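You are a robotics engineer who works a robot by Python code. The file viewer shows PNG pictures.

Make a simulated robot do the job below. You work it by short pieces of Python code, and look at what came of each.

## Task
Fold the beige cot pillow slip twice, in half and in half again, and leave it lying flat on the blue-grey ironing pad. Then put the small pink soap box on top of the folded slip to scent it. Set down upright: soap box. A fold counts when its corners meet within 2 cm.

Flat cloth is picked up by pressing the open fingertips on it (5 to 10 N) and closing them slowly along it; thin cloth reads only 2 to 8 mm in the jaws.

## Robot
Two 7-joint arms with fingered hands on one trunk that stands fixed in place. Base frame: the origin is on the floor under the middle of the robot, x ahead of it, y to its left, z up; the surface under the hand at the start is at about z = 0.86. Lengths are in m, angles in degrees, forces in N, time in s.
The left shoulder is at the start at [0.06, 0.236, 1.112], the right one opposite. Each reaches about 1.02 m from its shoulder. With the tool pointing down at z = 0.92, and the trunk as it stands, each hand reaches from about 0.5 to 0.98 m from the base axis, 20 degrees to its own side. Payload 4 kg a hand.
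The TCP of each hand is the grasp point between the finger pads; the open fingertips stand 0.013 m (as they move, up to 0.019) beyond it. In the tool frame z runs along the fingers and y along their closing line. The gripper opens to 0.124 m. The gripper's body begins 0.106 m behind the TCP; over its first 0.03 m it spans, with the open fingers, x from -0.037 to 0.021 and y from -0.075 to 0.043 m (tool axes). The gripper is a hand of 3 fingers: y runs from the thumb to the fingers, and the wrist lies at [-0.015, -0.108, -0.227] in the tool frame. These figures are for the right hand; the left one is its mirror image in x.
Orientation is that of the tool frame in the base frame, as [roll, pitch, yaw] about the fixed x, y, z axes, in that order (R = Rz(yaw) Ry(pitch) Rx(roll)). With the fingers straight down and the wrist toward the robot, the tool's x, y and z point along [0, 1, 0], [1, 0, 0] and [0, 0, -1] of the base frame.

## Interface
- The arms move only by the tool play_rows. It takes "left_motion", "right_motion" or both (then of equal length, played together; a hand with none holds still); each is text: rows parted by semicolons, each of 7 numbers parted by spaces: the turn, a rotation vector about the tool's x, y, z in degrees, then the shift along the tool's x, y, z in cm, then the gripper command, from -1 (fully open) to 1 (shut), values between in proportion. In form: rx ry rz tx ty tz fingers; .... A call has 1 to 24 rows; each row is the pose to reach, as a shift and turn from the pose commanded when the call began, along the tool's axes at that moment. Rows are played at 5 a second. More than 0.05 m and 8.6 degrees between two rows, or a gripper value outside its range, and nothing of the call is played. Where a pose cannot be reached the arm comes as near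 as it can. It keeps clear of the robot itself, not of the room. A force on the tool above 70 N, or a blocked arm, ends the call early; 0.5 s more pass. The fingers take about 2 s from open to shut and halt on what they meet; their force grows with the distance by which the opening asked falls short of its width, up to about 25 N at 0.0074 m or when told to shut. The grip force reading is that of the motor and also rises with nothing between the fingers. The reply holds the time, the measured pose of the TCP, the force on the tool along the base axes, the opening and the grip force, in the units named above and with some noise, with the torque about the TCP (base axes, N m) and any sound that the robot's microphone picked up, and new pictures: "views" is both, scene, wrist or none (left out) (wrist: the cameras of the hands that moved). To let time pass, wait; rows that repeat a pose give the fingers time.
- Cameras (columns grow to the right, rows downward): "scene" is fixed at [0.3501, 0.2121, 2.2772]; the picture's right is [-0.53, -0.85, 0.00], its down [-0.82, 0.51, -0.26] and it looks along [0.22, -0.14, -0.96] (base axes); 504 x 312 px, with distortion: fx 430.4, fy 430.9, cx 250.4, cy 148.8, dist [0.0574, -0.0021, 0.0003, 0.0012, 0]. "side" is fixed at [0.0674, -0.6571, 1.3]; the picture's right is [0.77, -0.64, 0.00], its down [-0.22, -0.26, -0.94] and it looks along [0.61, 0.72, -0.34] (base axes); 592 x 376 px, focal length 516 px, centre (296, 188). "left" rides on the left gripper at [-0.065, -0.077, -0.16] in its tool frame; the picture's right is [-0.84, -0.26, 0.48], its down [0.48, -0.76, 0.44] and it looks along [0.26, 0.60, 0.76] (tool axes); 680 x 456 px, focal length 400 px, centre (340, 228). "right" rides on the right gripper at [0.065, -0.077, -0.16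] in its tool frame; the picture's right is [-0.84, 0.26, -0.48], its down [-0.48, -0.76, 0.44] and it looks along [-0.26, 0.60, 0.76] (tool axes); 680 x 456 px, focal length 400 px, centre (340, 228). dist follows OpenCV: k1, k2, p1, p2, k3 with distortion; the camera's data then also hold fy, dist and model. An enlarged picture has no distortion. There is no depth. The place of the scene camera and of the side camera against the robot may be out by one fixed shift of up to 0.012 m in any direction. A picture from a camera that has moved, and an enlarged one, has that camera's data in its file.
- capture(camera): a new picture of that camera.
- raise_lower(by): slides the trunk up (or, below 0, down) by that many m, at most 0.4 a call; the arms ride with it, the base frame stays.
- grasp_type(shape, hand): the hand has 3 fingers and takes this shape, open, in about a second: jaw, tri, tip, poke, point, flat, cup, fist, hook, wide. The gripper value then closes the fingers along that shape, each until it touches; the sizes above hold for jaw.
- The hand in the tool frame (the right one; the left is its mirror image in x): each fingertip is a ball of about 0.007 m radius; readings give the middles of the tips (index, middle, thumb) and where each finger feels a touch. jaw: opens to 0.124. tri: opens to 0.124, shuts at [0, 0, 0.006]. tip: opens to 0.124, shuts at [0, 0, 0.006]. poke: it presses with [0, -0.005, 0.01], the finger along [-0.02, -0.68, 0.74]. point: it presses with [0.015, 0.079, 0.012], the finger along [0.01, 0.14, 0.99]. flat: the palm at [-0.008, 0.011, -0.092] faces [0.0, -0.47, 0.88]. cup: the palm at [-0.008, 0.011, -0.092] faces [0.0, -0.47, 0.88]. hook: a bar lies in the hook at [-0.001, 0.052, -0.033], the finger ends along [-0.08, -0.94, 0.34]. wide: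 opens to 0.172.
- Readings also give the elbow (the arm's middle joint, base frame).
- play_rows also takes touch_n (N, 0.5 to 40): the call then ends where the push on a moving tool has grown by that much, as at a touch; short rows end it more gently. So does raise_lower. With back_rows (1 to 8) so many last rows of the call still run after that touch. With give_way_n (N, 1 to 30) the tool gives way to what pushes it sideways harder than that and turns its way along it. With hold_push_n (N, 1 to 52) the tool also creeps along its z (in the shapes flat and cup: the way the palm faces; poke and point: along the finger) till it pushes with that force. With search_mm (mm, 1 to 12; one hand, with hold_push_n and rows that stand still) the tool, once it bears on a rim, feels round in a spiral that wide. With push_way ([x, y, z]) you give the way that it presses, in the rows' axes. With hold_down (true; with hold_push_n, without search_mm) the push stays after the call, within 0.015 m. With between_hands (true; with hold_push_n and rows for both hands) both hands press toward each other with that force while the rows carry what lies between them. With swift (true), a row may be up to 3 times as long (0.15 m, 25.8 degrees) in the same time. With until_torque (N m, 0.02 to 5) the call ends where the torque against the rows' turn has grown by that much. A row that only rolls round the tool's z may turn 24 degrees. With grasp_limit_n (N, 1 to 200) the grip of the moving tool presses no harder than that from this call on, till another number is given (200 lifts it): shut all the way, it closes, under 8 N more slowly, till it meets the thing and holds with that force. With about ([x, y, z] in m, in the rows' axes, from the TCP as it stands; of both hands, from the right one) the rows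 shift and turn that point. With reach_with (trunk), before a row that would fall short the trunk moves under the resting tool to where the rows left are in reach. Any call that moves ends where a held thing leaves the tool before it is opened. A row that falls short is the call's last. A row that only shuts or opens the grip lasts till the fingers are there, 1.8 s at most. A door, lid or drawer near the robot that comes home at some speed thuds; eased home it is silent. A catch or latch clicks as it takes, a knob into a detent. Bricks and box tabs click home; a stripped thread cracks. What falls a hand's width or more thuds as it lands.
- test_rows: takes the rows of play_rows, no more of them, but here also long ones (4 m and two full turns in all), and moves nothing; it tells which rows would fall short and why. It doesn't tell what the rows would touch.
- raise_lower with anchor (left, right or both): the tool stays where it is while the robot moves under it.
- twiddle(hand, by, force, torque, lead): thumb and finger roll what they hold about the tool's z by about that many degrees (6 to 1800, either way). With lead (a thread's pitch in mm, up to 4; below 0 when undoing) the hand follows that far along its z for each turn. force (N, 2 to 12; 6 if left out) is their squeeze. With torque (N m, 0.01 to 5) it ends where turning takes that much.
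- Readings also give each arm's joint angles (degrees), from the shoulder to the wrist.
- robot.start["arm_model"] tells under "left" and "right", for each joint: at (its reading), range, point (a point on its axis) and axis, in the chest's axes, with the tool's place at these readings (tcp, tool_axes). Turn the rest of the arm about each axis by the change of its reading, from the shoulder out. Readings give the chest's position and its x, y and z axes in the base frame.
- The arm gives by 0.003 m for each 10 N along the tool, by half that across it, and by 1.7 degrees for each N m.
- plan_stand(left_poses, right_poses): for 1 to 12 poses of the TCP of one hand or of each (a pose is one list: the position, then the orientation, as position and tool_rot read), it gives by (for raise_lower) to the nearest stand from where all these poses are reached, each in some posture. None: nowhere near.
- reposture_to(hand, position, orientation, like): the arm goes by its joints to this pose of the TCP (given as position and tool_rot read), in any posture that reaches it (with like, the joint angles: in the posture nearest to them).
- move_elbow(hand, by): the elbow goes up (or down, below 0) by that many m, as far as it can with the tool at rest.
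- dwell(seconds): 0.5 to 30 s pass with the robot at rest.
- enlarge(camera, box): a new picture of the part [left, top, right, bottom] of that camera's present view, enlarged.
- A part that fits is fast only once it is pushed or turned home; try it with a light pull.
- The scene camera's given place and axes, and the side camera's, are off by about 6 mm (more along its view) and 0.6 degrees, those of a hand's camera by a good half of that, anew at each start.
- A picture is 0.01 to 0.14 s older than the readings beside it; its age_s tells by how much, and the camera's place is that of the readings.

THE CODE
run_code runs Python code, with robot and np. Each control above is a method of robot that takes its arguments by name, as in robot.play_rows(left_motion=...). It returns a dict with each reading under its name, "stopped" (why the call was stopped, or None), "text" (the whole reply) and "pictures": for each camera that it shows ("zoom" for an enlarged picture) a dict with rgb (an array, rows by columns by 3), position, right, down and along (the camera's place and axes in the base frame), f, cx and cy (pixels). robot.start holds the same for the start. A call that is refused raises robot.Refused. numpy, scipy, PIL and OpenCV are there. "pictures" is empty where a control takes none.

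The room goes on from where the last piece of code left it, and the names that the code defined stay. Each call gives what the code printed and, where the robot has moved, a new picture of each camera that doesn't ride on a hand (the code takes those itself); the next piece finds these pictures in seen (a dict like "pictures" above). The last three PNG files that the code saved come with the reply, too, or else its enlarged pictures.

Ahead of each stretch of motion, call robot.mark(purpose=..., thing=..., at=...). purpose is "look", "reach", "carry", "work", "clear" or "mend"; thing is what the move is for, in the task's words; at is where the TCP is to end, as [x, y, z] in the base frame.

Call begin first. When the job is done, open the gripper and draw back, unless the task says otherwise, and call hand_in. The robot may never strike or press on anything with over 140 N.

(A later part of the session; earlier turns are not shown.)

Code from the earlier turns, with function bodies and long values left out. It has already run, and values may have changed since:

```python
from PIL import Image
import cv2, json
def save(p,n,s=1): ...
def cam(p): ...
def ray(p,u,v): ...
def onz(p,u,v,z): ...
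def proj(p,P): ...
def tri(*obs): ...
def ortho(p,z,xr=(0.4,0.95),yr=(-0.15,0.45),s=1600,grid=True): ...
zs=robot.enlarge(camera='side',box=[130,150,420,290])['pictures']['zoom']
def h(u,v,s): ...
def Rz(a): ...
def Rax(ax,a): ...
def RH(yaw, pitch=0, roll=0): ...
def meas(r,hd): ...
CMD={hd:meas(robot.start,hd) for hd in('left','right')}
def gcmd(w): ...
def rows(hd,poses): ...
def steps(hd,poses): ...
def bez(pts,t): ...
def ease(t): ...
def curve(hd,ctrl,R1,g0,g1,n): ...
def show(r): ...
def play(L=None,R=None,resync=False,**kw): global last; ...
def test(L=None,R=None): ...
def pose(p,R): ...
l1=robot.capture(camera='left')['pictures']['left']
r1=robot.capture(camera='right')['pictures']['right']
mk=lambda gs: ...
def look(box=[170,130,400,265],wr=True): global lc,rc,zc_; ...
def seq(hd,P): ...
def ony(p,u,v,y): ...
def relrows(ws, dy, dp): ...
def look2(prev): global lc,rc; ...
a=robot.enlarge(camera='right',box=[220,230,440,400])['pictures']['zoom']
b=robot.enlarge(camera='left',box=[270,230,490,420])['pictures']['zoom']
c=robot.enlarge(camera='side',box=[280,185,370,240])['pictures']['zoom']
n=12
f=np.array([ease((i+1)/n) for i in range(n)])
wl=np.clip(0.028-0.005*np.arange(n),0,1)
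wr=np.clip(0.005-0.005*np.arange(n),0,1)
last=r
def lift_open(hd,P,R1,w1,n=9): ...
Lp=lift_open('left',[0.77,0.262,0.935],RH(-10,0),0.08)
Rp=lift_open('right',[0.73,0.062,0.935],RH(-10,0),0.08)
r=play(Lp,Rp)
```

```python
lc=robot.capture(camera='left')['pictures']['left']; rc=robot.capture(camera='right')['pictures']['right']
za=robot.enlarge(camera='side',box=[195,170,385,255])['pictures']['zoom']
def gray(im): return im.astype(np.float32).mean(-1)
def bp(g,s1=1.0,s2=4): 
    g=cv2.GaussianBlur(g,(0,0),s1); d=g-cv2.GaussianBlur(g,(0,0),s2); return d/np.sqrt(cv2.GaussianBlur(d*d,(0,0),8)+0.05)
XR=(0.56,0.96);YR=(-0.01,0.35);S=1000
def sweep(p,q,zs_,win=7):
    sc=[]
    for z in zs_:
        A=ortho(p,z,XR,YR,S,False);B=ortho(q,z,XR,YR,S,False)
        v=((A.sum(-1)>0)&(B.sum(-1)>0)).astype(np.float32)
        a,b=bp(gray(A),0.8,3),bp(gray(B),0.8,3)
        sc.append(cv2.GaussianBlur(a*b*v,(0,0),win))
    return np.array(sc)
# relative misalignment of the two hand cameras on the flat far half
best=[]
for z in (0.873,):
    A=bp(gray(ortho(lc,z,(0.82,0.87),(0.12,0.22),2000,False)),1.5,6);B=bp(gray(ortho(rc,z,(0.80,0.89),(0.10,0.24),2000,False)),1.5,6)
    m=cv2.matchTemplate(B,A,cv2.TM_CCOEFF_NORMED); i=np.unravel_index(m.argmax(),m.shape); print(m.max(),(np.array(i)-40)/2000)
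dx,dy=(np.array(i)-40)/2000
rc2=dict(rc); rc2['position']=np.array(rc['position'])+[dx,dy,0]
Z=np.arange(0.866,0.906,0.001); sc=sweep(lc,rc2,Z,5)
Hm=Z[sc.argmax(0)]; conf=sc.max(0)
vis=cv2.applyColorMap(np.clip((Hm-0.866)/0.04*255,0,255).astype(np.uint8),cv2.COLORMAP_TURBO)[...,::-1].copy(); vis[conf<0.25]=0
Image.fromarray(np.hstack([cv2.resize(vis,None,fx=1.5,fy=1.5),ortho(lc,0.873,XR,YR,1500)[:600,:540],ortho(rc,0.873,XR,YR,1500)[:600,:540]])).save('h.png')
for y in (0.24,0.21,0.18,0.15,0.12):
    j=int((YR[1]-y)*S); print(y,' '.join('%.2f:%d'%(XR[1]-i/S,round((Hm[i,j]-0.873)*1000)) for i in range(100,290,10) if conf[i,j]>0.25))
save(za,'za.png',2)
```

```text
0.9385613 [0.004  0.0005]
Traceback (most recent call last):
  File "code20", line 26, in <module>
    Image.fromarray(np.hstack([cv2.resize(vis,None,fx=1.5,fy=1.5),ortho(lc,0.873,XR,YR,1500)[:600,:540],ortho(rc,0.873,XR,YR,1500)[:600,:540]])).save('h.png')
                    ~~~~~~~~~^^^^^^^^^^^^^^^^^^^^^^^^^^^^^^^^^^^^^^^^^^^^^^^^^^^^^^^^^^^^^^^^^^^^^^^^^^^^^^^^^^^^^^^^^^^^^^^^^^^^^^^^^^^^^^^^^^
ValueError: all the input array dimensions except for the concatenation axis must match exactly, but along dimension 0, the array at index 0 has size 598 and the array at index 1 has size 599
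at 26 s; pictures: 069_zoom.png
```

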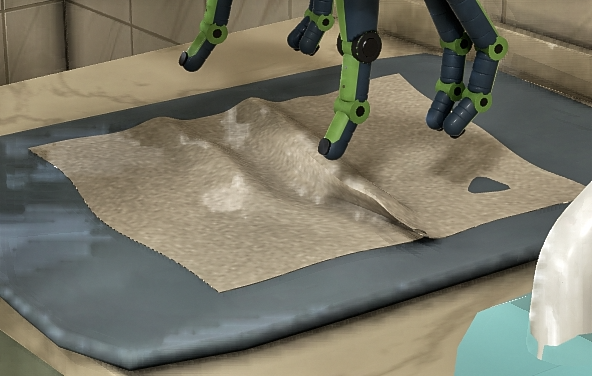

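```python
def hs(*ims):
    H=max(i.shape[0] for i in ims); return np.hstack([np.pad(i.astype(np.uint8),((0,H-i.shape[0]),(0,0),(0,0))) for i in ims])
Image.fromarray(hs(cv2.resize(vis,None,fx=1.5,fy=1.5),ortho(lc,0.873,XR,YR,1500),ortho(rc,0.873,XR,YR,1500))).save('h.png')
for y in (0.24,0.21,0.18,0.15,0.12):
    j=int((YR[1]-y)*S); print(y,' '.join('%.3f:%d'%(XR[1]-i/S,round((Hm[i,j]-0.873)*1000)) for i in range(120,280,6) if conf[i,j]>0.25))
# material map: match patches of present views (at several heights) against the flat slip seen at the first hover
ref={'l1':bp(gray(ortho(l1,0.873,(0.5,0.96),(-0.01,0.35),1500,False)),1.2,5),'r1':bp(gray(ortho(r1,0.873,(0.5,0.96),(-0.01,0.35),1500,False)),1.2,5)}
def material(p,refim,x,y,zlist,hw=0.011):
    out=(-1,)
    for z in zlist:
        A=bp(gray(ortho(p,z,(x-hw-0.01,x+hw+0.01),(y-2*hw-0.01,y+2*hw+0.01),1500,False)),1.2,5)[15:-15,15:-15]
        i0=int((0.96-x)*1500);j0=int((0.35-y)*1500)
        a0,b0=max(0,i0-110),max(0,j0-70)
        m=cv2.matchTemplate(refim[a0:i0+130,b0:j0+70],A,cv2.TM_CCOEFF_NORMED); i=np.unravel_index(m.argmax(),m.shape)
        if m.max()>out[0]: out=(round(float(m.max()),2),round(0.96-(a0+i[0]+A.shape[0]/2)/1500,4),round(0.35-(b0+i[1]+A.shape[1]/2)/1500,4))
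    return out
for x in np.arange(0.70,0.90,0.02): print('L %.2f'%x,material(lc,ref['l1'],x,0.235,[0.874]),'  R',material(rc,ref['r1'],x-0.03,0.09,[0.874]))
```

```text
0.24 0.840:0 0.834:1 0.816:-3
0.21 0.840:1 0.834:0 0.828:0 0.822:1 0.816:0 0.810:0 0.804:0 0.798:-1 0.792:3 0.786:7 0.768:23 0.762:24
0.18 0.840:0 0.834:0 0.828:-1 0.822:0 0.816:0 0.810:0 0.804:1 0.798:1 0.792:0 0.786:2 0.780:5 0.774:8 0.768:-7 0.762:-7 0.756:14 0.750:18 0.744:5 0.738:3 0.732:-1 0.726:-1 0.690:9
0.15 0.840:0 0.834:0 0.828:0 0.822:0 0.816:1 0.810:0 0.804:0 0.798:-1 0.792:-1 0.786:-1 0.780:0 0.774:2 0.768:5 0.762:10 0.756:13 0.750:15 0.744:16 0.738:15 0.732:1 0.726:-2 0.720:-2 0.714:17
0.12 0.840:0 0.834:0 0.828:0 0.822:-1 0.816:-1 0.810:-1 0.804:-1 0.798:-2 0.792:-2 0.786:-2 0.780:-1 0.774:-1 0.768:-3 0.762:2 0.756:11 0.750:16 0.738:-6 0.732:-5
L 0.70 (0.85, np.float64(0.655), np.float64(0.216))   R (0.95, np.float64(0.6323), np.float64(0.1043))
L 0.72 (0.5, np.float64(0.6817), np.float64(0.242))   R (0.31, np.float64(0.651), np.float64(0.1037))
L 0.74 (0.45, np.float64(0.7037), np.float64(0.242))   R (0.36, np.float64(0.653), np.float64(0.067))
L 0.76 (0.59, np.float64(0.7243), np.float64(0.2413))   R (0.36, np.float64(0.671), np.float64(0.0863))
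L 0.78 (0.35, np.float64(0.743), np.float64(0.242))   R (0.31, np.float64(0.7357), np.float64(0.0923))
L 0.80 (0.32, np.float64(0.7743), np.float64(0.2447))   R (0.47, np.float64(0.7557), np.float64(0.0937))
L 0.82 (0.8, np.float64(0.7943), np.float64(0.2453))   R (0.45, np.float64(0.775), np.float64(0.095))
L 0.84 (0.78, np.float64(0.815), np.float64(0.2467))   R (0.33, np.float64(0.803), np.float64(0.1097))
L 0.86 (0.6, np.float64(0.8357), np.float64(0.2473))   R (0.4, np.float64(0.8363), np.float64(0.0957))
L 0.88 (0.52, np.float64(0.8557), np.float64(0.2487))   R (0.28, np.float64(0.821), np.float64(0.105))
L 0.90 (0.41, np.float64(0.8763), np.float64(0.2507))   R (0.7, np.float64(0.8597), np.float64(0.115))
at 26 s; pictures: h.png
```

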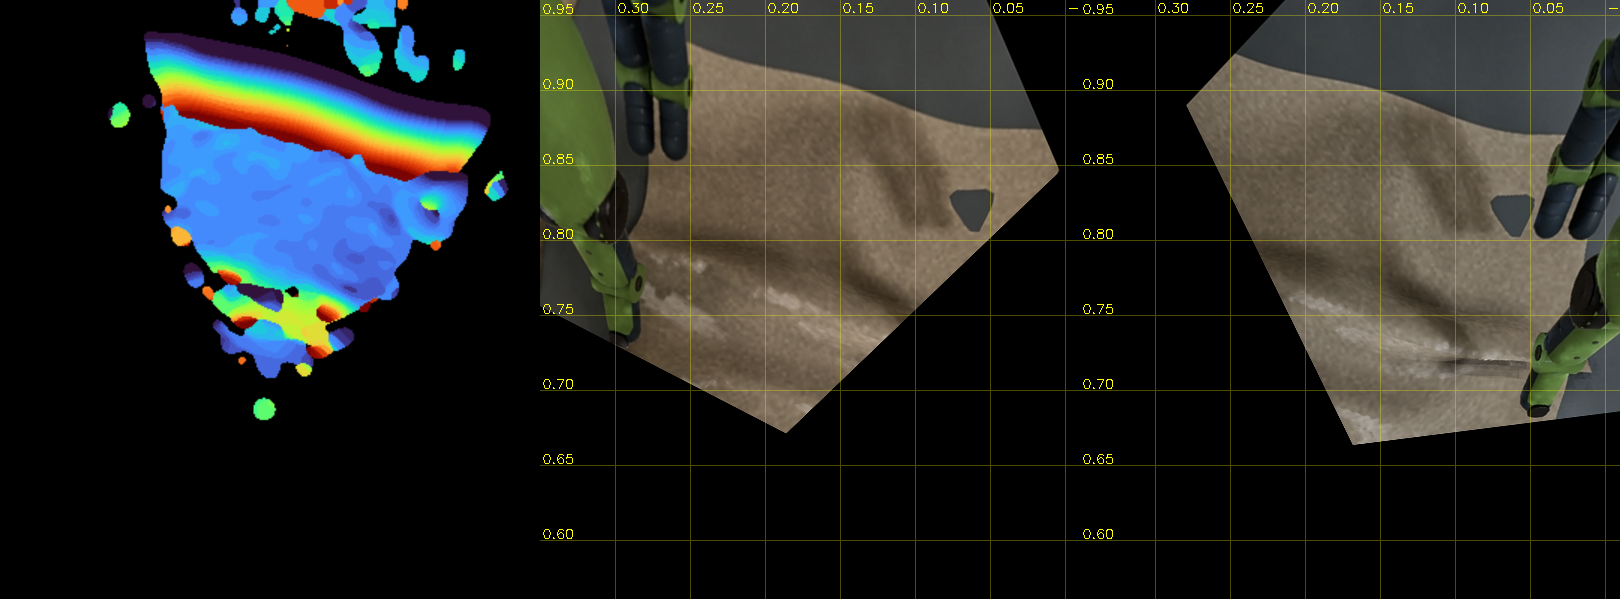

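```python
a=robot.enlarge(camera='right',box=[120,290,380,456])['pictures']['zoom']; save(a,'a.png',1.6)
c=robot.enlarge(camera='side',box=[280,190,360,240])['pictures']['zoom']; save(c,'c.png',2)
d=robot.enlarge(camera='scene',box=[180,130,260,190])['pictures']['zoom']; save(d,'d.png',2)
```

```text
at 26 s; pictures: a.png, c.png, d.png
```

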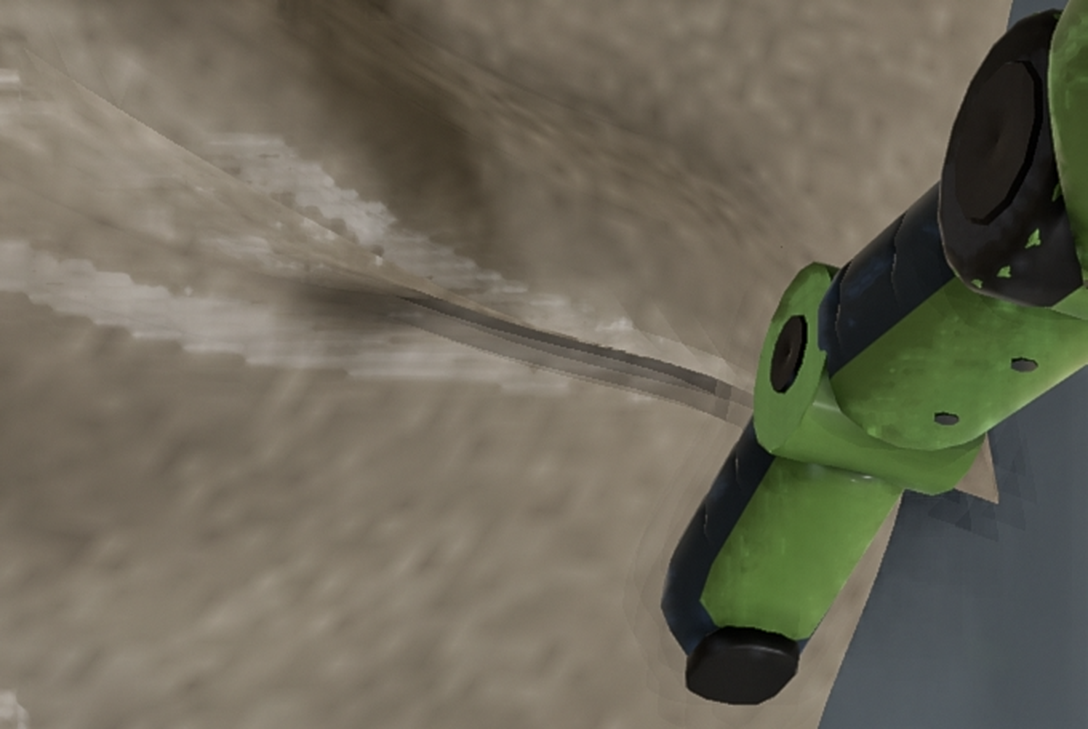

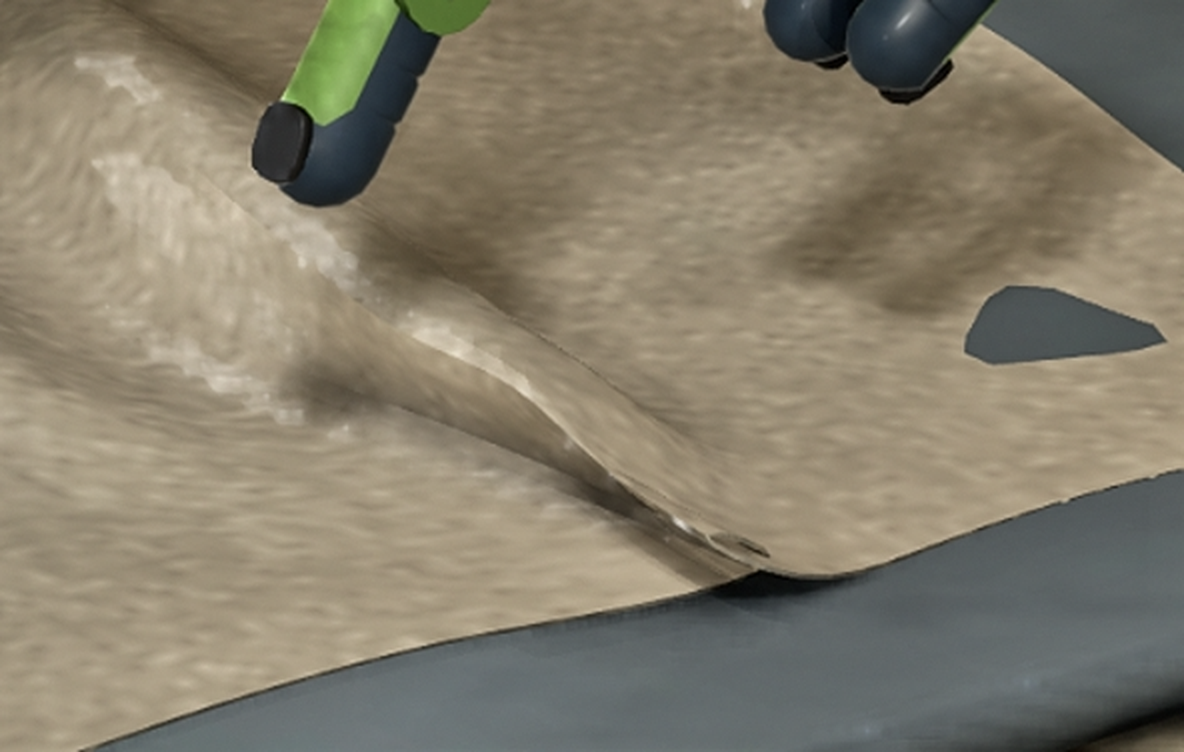

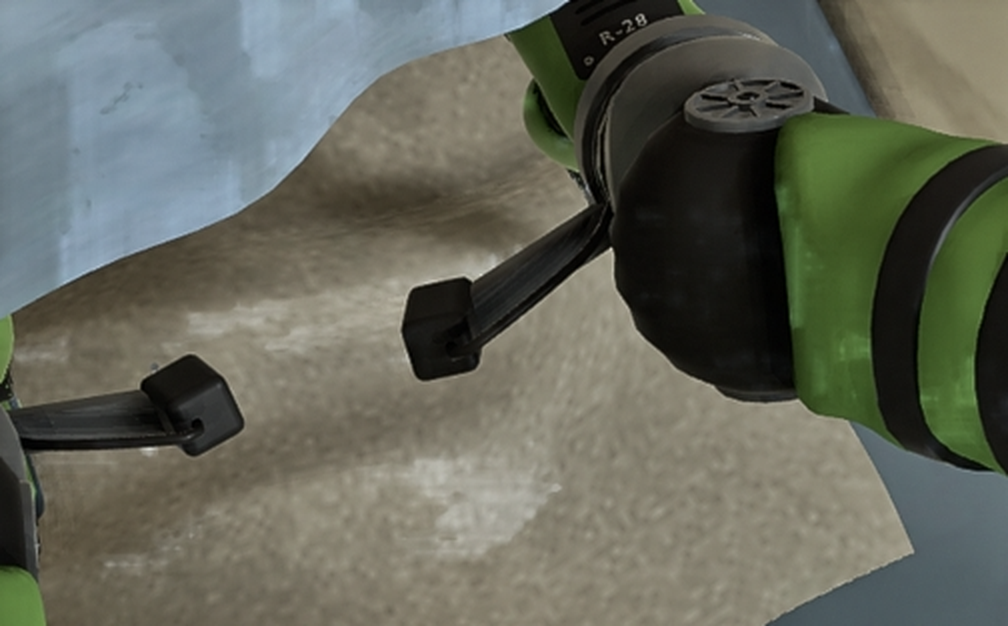

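```python
YAW=-11
PL=np.array([0.767,0.262]); PR=np.array([0.735,0.076])
WL,WR=0.078,0.070
zz=[0.922,0.908,0.897,0.891,0.888]
def down(hd,P,R,w):
    p0=CMD[hd][0]; fs=[0.5,0.85,1,1,1]
    return [([*(p0[:2]+(P-p0[:2])*f),z],R,gcmd(w)) for f,z in zip(fs,zz)]
r=play(down('left',PL,RH(YAW,0.0),WL),down('right',PR,RH(YAW,-0.2),WR),grasp_limit_n=6)
robot.mark(purpose='mend',thing='blue-grey ironing pad',at=[0.732,0.269,0.885])
n=12; f=np.array([0,0,0,0]+[ease((i+1)/8) for i in range(8)])
r=robot.play_rows(left_motion=relrows([WL]*n,-0.036*f,0*f),right_motion=relrows([WR]*n,-0.036*f,0*f),hold_push_n=7); last=r
show(r)
zs7=look2(zs)
```

```text
t 27.8 stopped None
left position=[0.7687, 0.2633, 0.8873] tool_rot=[179.9, 0.0, 79.1] contact_force=[0.1, -0.5, -0.2] torque=[0.0, 0.03, 0.02] width=0.0771 grasp_force=0.1 elbow=[0.3652, 0.3636, 1.3335] joint angles=[8.7, 45.1, 4.9, 88.6, -47.6, 12.4, 19.8] fingertips=[[-0.0081, 0.0456, 0.0053], [0.0088, 0.0459, 0.0054], [0.0003, -0.0463, 0.0056]]
right position=[0.734, 0.0768, 0.8904] tool_rot=[-179.8, 0.0, 79.2] contact_force=[-0.3, -0.4, 0.6] torque=[0.02, 0.0, -0.02] width=0.0696 grasp_force=0.0 elbow=[0.3534, -0.072, 1.3279] joint angles=[-39.8, 63.1, -19.3, 78.3, -51.1, 30.1, 80.9] fingertips=[[0.0083, 0.0417, 0.0051], [-0.009, 0.0434, 0.0057], [-0.0002, -0.0415, 0.0061]]
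{"left joints allow a turn about the tool's z of": [100.0, -140.0], "right joints allow a turn about the tool's z of": [70.0, -130.0]}
t 30.9 stopped None
left position=[0.7354, 0.27, 0.8849] tool_rot=[179.5, 0.0, 79.0] contact_force=[2.9, -1.1, 7.4] torque=[0.01, -0.04, -0.03] width=0.0771 grasp_force=0.1 elbow=[0.3502, 0.3559, 1.3578] joint angles=[5.8, 41.3, -0.9, 96.2, -48.5, 6.7, 22.6] fingertips=[[-0.0079, 0.0446, 0.0049], [0.0088, 0.0459, 0.0054], [0.0003, -0.0463, 0.0056]]
right position=[0.7007, 0.0827, 0.8844] tool_rot=[180.0, -0.2, 79.2] contact_force=[2.2, 1.1, 7.1] torque=[0.0, -0.01, 0.09] width=0.0701 grasp_force=0.1 elbow=[0.3325, -0.0567, 1.3445] joint angles=[-44.8, 61.8, -22.8, 85.2, -52.5, 26.9, 86.8] fingertips=[[0.0079, 0.0416, 0.0053], [-0.0088, 0.0414, 0.0045], [0.0009, -0.0445, 0.0059]]
{'right_touch': [None, None, [0.0003, -0.0441, 0.0124]], "left joints allow a turn about the tool's z of": [130.0, -70.0], "right joints allow a turn about the tool's z of": [90.0, -150.0]}
at 31 s; pictures: scene, side, o1.png, a.png, w.png
```

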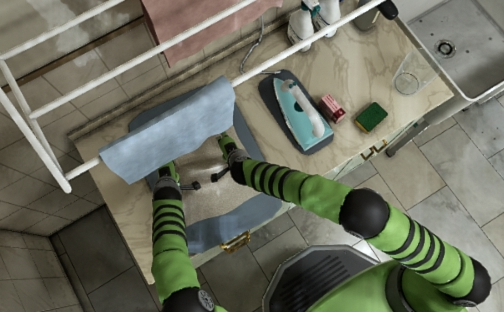

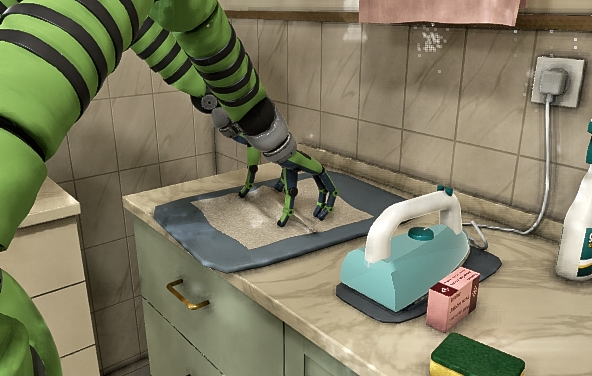

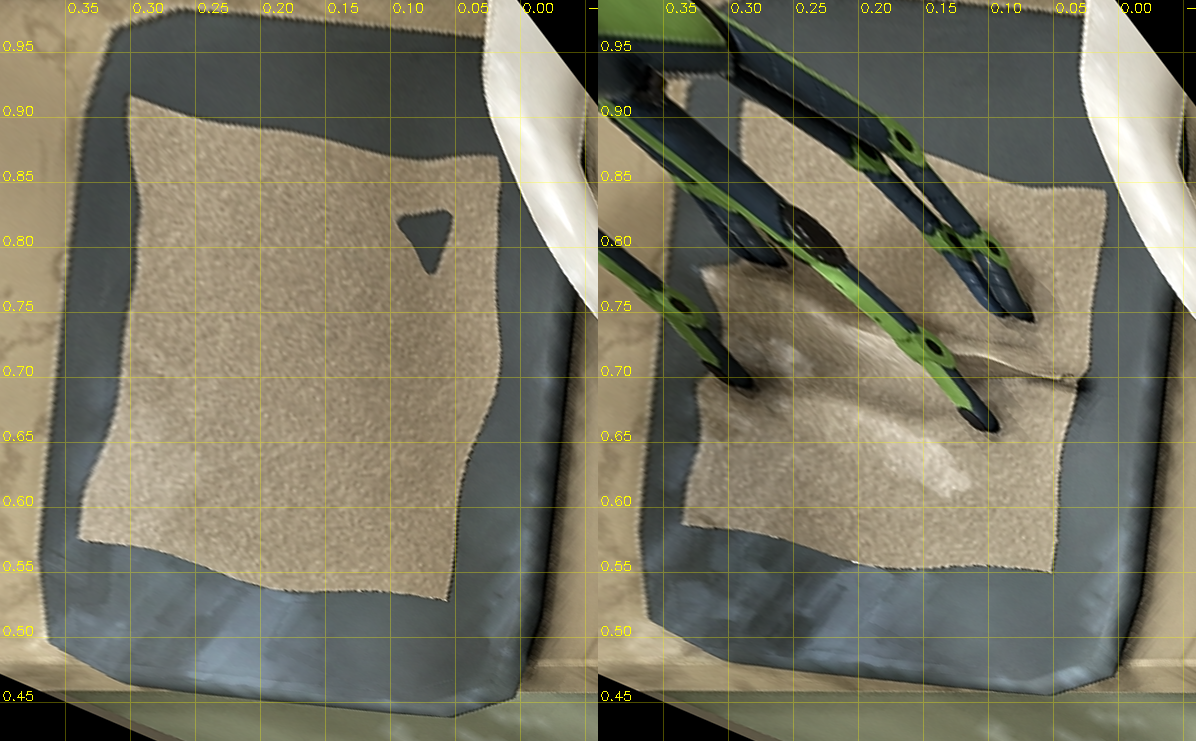

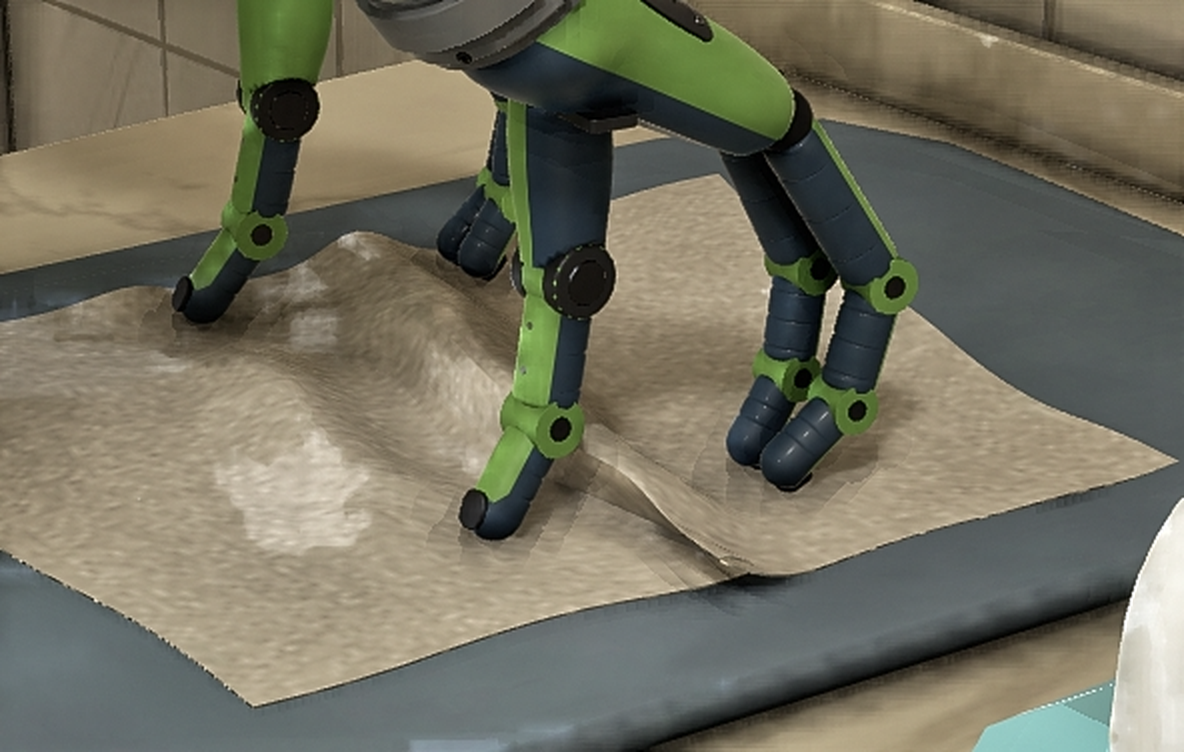

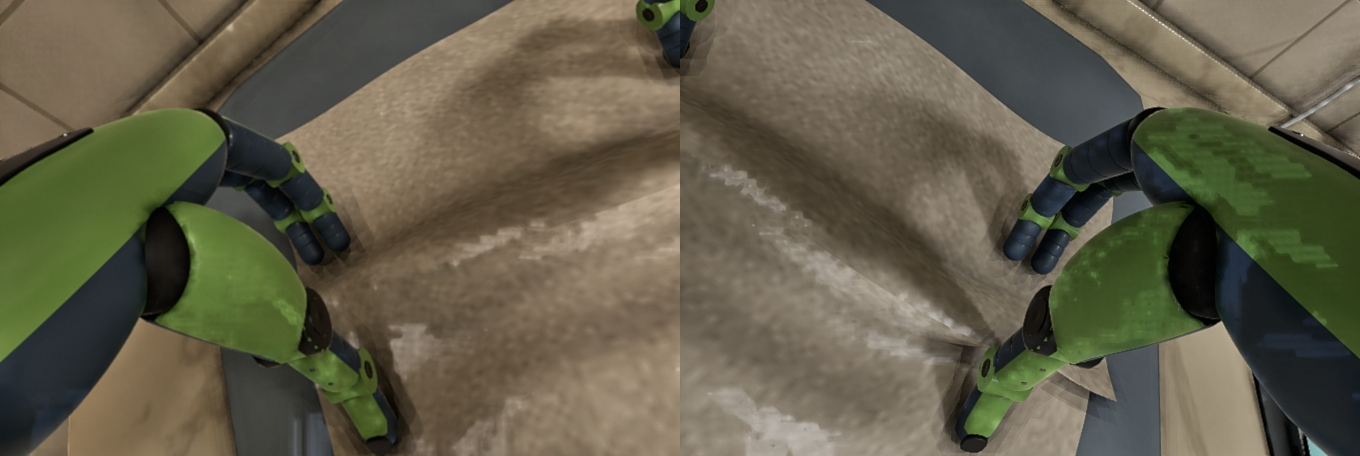

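```python
robot.mark(purpose='work',thing='beige cot pillow slip',at=[0.705,0.276,0.886])
n=8; f=(np.arange(n)+1)/n
wl=WL+(0.038-WL)*f; wr=WR+(0.034-WR)*f
r=robot.play_rows(left_motion=relrows(wl,-0.016*f,-1.3*f),right_motion=relrows(wr,-0.014*f,-1.2*f),hold_push_n=4.5,grasp_limit_n=6); last=r
show(r)
zs8=look2(zs7)
```

```text
t 33.1 stopped None
left position=[0.7179, 0.2734, 0.8861] tool_rot=[-178.7, -0.1, 78.9] contact_force=[-2.3, -0.5, 6.8] torque=[0.06, 0.21, 0.02] width=0.0409 grasp_force=6.6 elbow=[0.3446, 0.3596, 1.364] joint angles=[6.4, 39.7, -0.2, 98.4, -48.3, 8.1, 21.9] fingertips=[[-0.0083, 0.0245, 0.0046], [0.0093, 0.0267, 0.0038], [0.0011, -0.0276, 0.0076]]
right position=[0.6846, 0.0866, 0.8868] tool_rot=[-178.8, -0.3, 79.3] contact_force=[-2.3, 1.4, 5.9] torque=[0.03, 0.18, -0.01] width=0.0424 grasp_force=6.2 elbow=[0.328, -0.0565, 1.3493] joint angles=[-45.4, 60.7, -22.2, 87.0, -51.9, 27.2, 86.7] fingertips=[[0.0083, 0.0244, 0.0034], [-0.0092, 0.0274, 0.0051], [0.0, -0.0284, 0.0089]]
{'right_touch': [None, None, [0.0002, -0.0284, 0.0153]], "left joints allow a turn about the tool's z of": [140.0, -70.0], "right joints allow a turn about the tool's z of": [90.0, -150.0]}
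at 34 s; pictures: scene, side, o1.png, a.png, w.png
```

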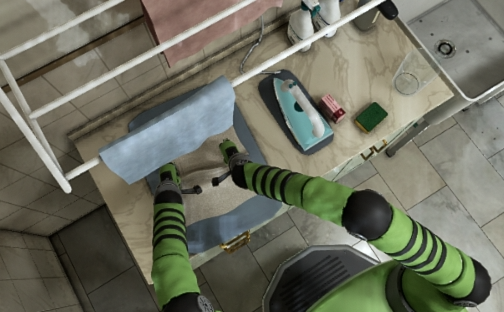

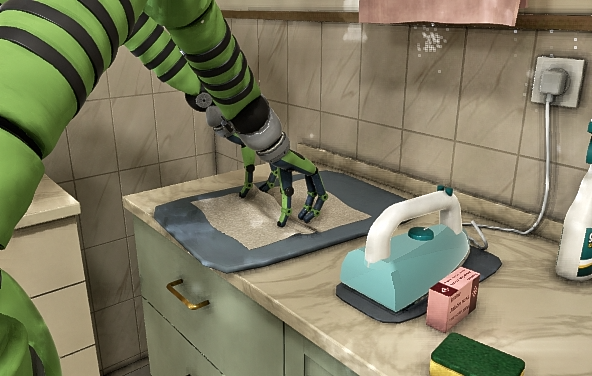

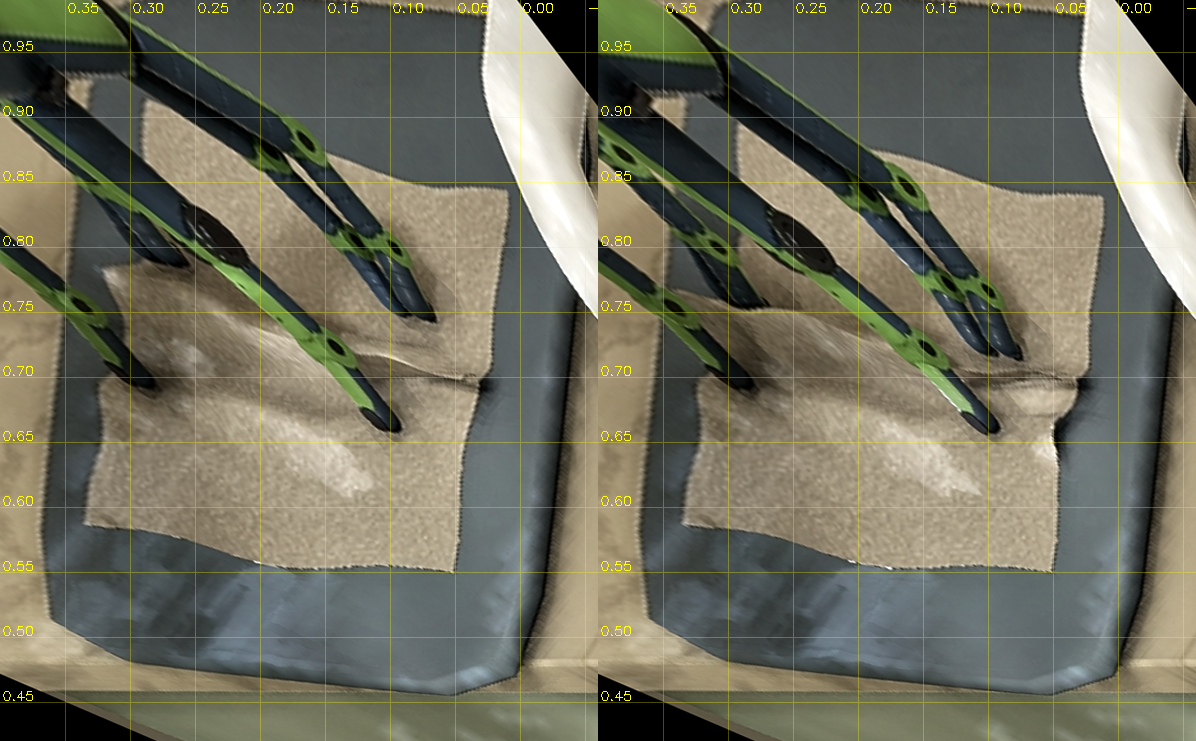

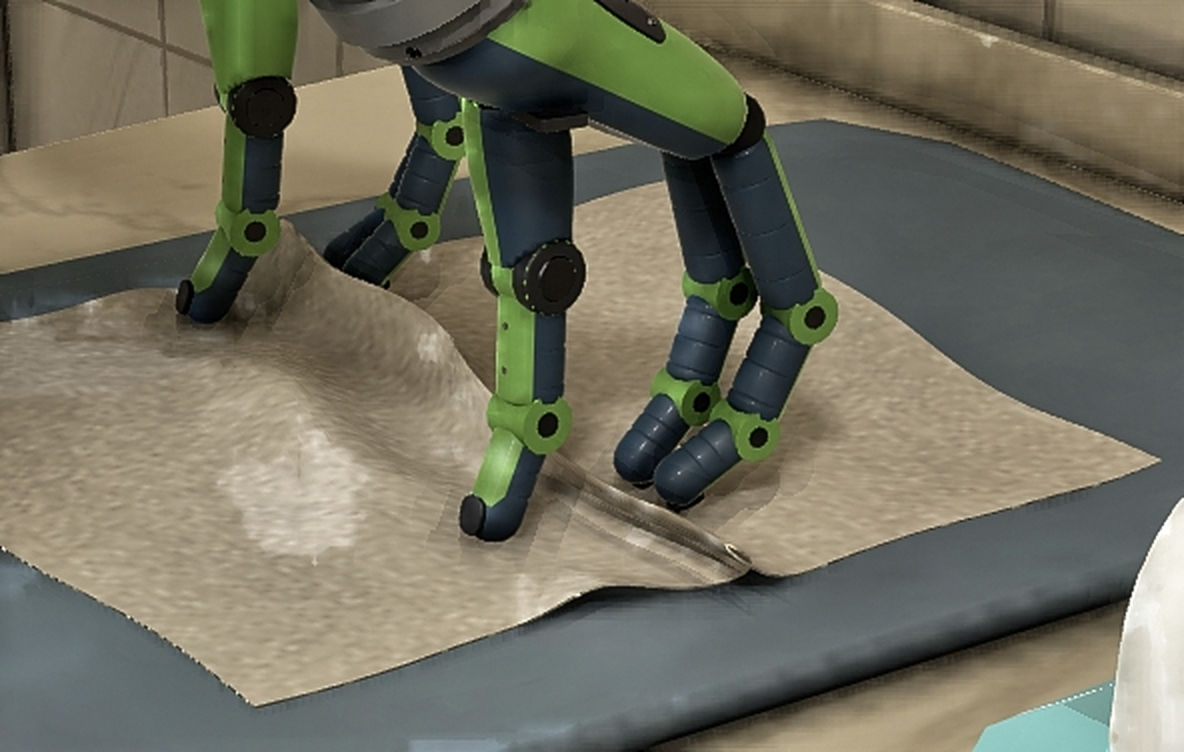

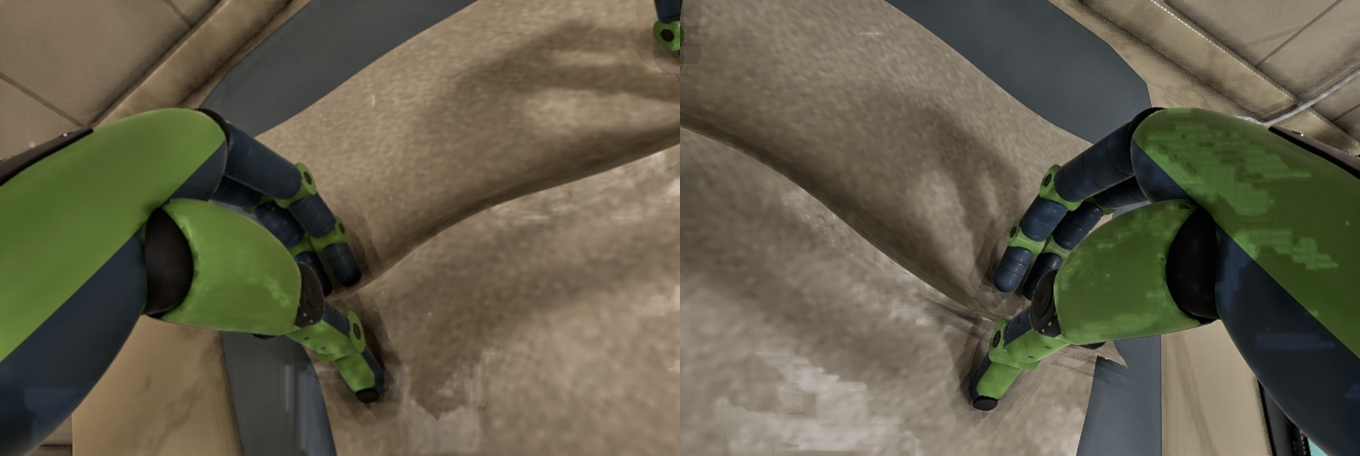

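```python
n=12; f=np.clip((np.arange(n)+1)/9,0,1); fp=np.clip((np.arange(n)+1)/3,0,1)
wl=np.clip(0.038-0.005*np.arange(n),0,1); wr=np.clip(0.034-0.005*np.arange(n),0,1)
r=robot.play_rows(left_motion=relrows(wl,-0.014*f,-2.8*fp-1.0*f),right_motion=relrows(wr,-0.014*f,-3.3*fp-1.5*f),hold_push_n=4.5,grasp_limit_n=6); last=r
show(r)
zs9=look2(zs8)
```

```text
t 34.5 stopped stopped in row 1 (right hand): the held thing left the tool; the commanded pose is now the measured one
left position=[0.7178, 0.2735, 0.8865] tool_rot=[-178.4, 0.0, 78.9] contact_force=[-1.7, 0.7, 1.6] torque=[0.03, 0.09, -0.01] width=0.0366 grasp_force=1.1 elbow=[0.3409, 0.3643, 1.363] joint angles=[6.7, 39.6, 0.3, 98.3, -48.1, 8.7, 21.6] fingertips=[[-0.0083, 0.0245, 0.0046], [0.0092, 0.0244, 0.0047], [-0.0005, -0.0258, 0.0077]]
right position=[0.6838, 0.0876, 0.8867] tool_rot=[-178.5, -0.2, 79.2] contact_force=[-1.1, 0.1, 2.6] torque=[0.02, 0.09, -0.01] width=0.0321 grasp_force=5.9 elbow=[0.3264, -0.0585, 1.3493] joint angles=[-45.1, 60.5, -21.7, 86.8, -51.5, 27.8, 86.0] fingertips=[[0.0083, 0.0185, 0.0036], [-0.0093, 0.0231, 0.0043], [-0.0018, -0.0215, 0.0079]]
{"left joints allow a turn about the tool's z of": [140.0, -70.0], "right joints allow a turn about the tool's z of": [90.0, -150.0], 'stopped in row 1 (right hand)': 'the held thing left the tool; the commanded pose is now the measured one'}
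at 35 s; pictures: scene, side, o1.png, a.png, w.png
```

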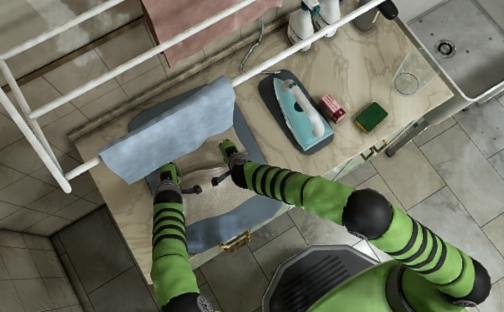

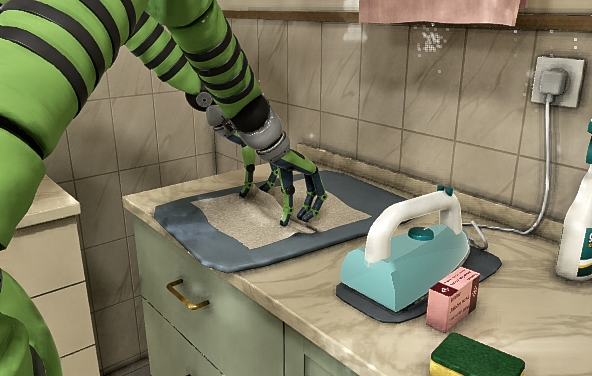

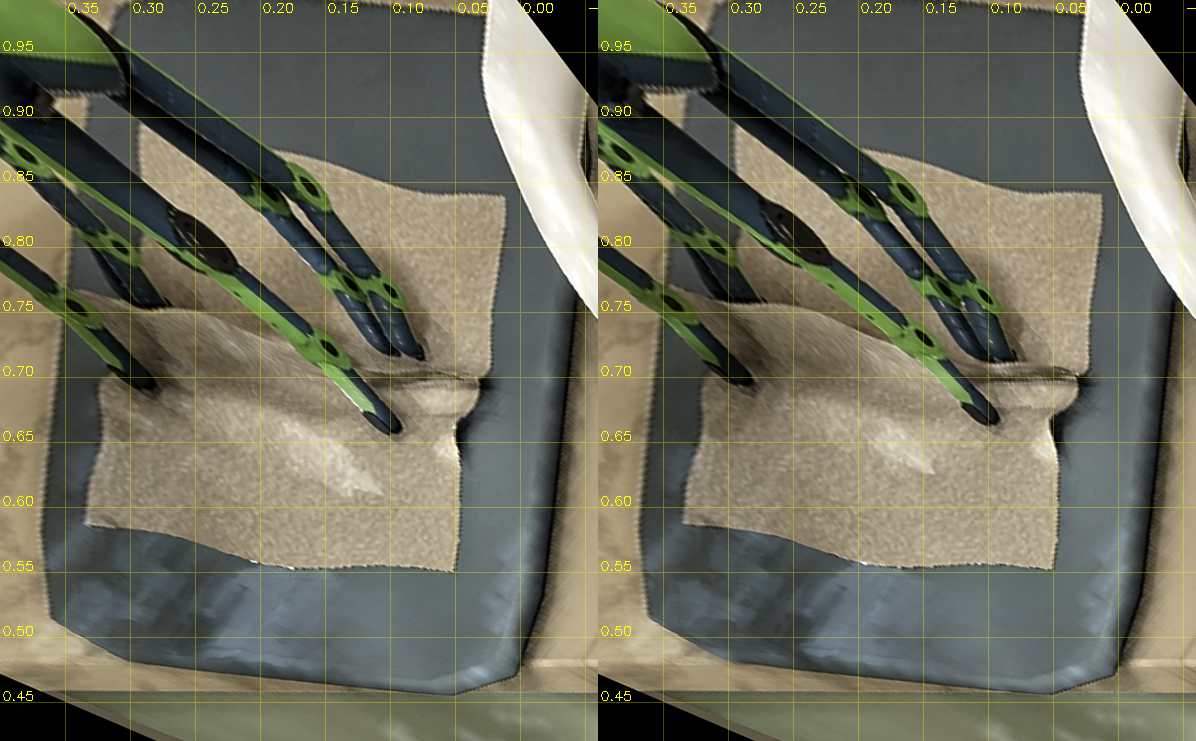

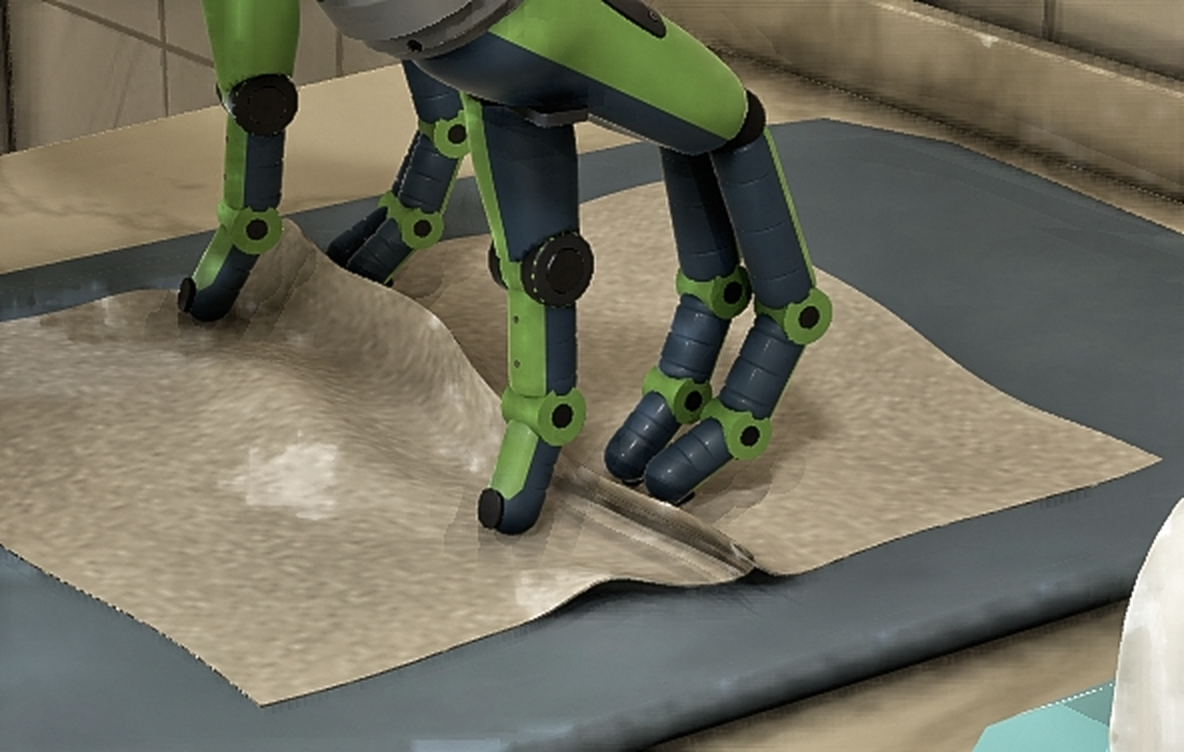

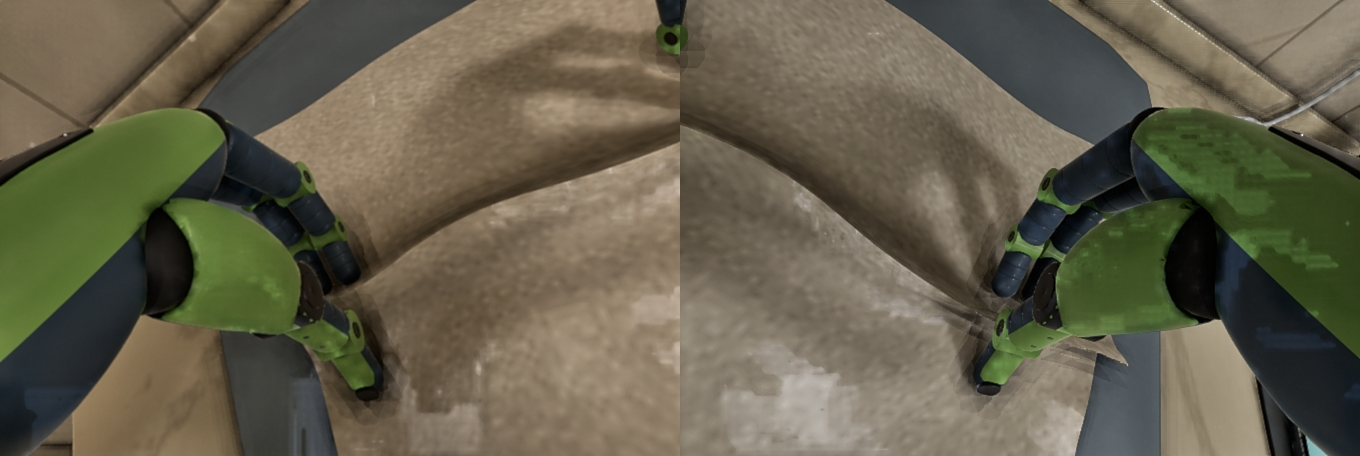

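```python
n=11; f=np.clip((np.arange(n)+1)/8,0,1); fp=np.clip((np.arange(n)+1)/2,0,1)
wl=np.clip(0.0366-0.005*np.clip(np.arange(n)-1,0,99),0,1); wr=np.clip(0.030-0.005*np.clip(np.arange(n)-1,0,99),0,1)
r=robot.play_rows(left_motion=relrows(wl,-0.012*f,-2.5*fp-1.0*f),right_motion=relrows(wr,-0.009*f,-3.5*fp-1.5*f),hold_push_n=4.5,grasp_limit_n=6); last=r
show(r)
zs10=look2(zs9)
```

```text
t 37.4 stopped None
left position=[0.7061, 0.2753, 0.8867] tool_rot=[-175.3, -0.2, 78.8] contact_force=[-1.1, -0.8, 5.6] torque=[0.03, 0.03, 0.03] width=0.0125 grasp_force=5.9 elbow=[0.3382, 0.3741, 1.3611] joint angles=[9.0, 39.4, 3.6, 98.0, -46.8, 13.3, 19.3] fingertips=[[-0.0074, 0.0107, 0.0037], [0.01, 0.0119, 0.0045], [-0.0005, -0.0115, 0.0078]]
right position=[0.677, 0.0878, 0.8864] tool_rot=[-173.7, -0.3, 79.1] contact_force=[0.4, 0.5, 2.8] torque=[-0.02, -0.01, -0.02] width=0.0 grasp_force=6.0 elbow=[0.3426, -0.0794, 1.349] joint angles=[-40.9, 59.6, -16.3, 84.9, -47.6, 31.7, 79.7] fingertips=[[0.0088, 0.0085, 0.0047], [-0.009, 0.0071, 0.0063], [-0.0005, -0.0086, 0.0073]]
{'left_mean force': [-1.16, -0.08, 4.81], 'right_mean force': [1.36, -0.33, 4.2], "left joints allow a turn about the tool's z of": [130.0, -180.0], "right joints allow a turn about the tool's z of": [90.0, -140.0]}
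at 38 s; pictures: scene, side, o1.png, a.png, w.png
```

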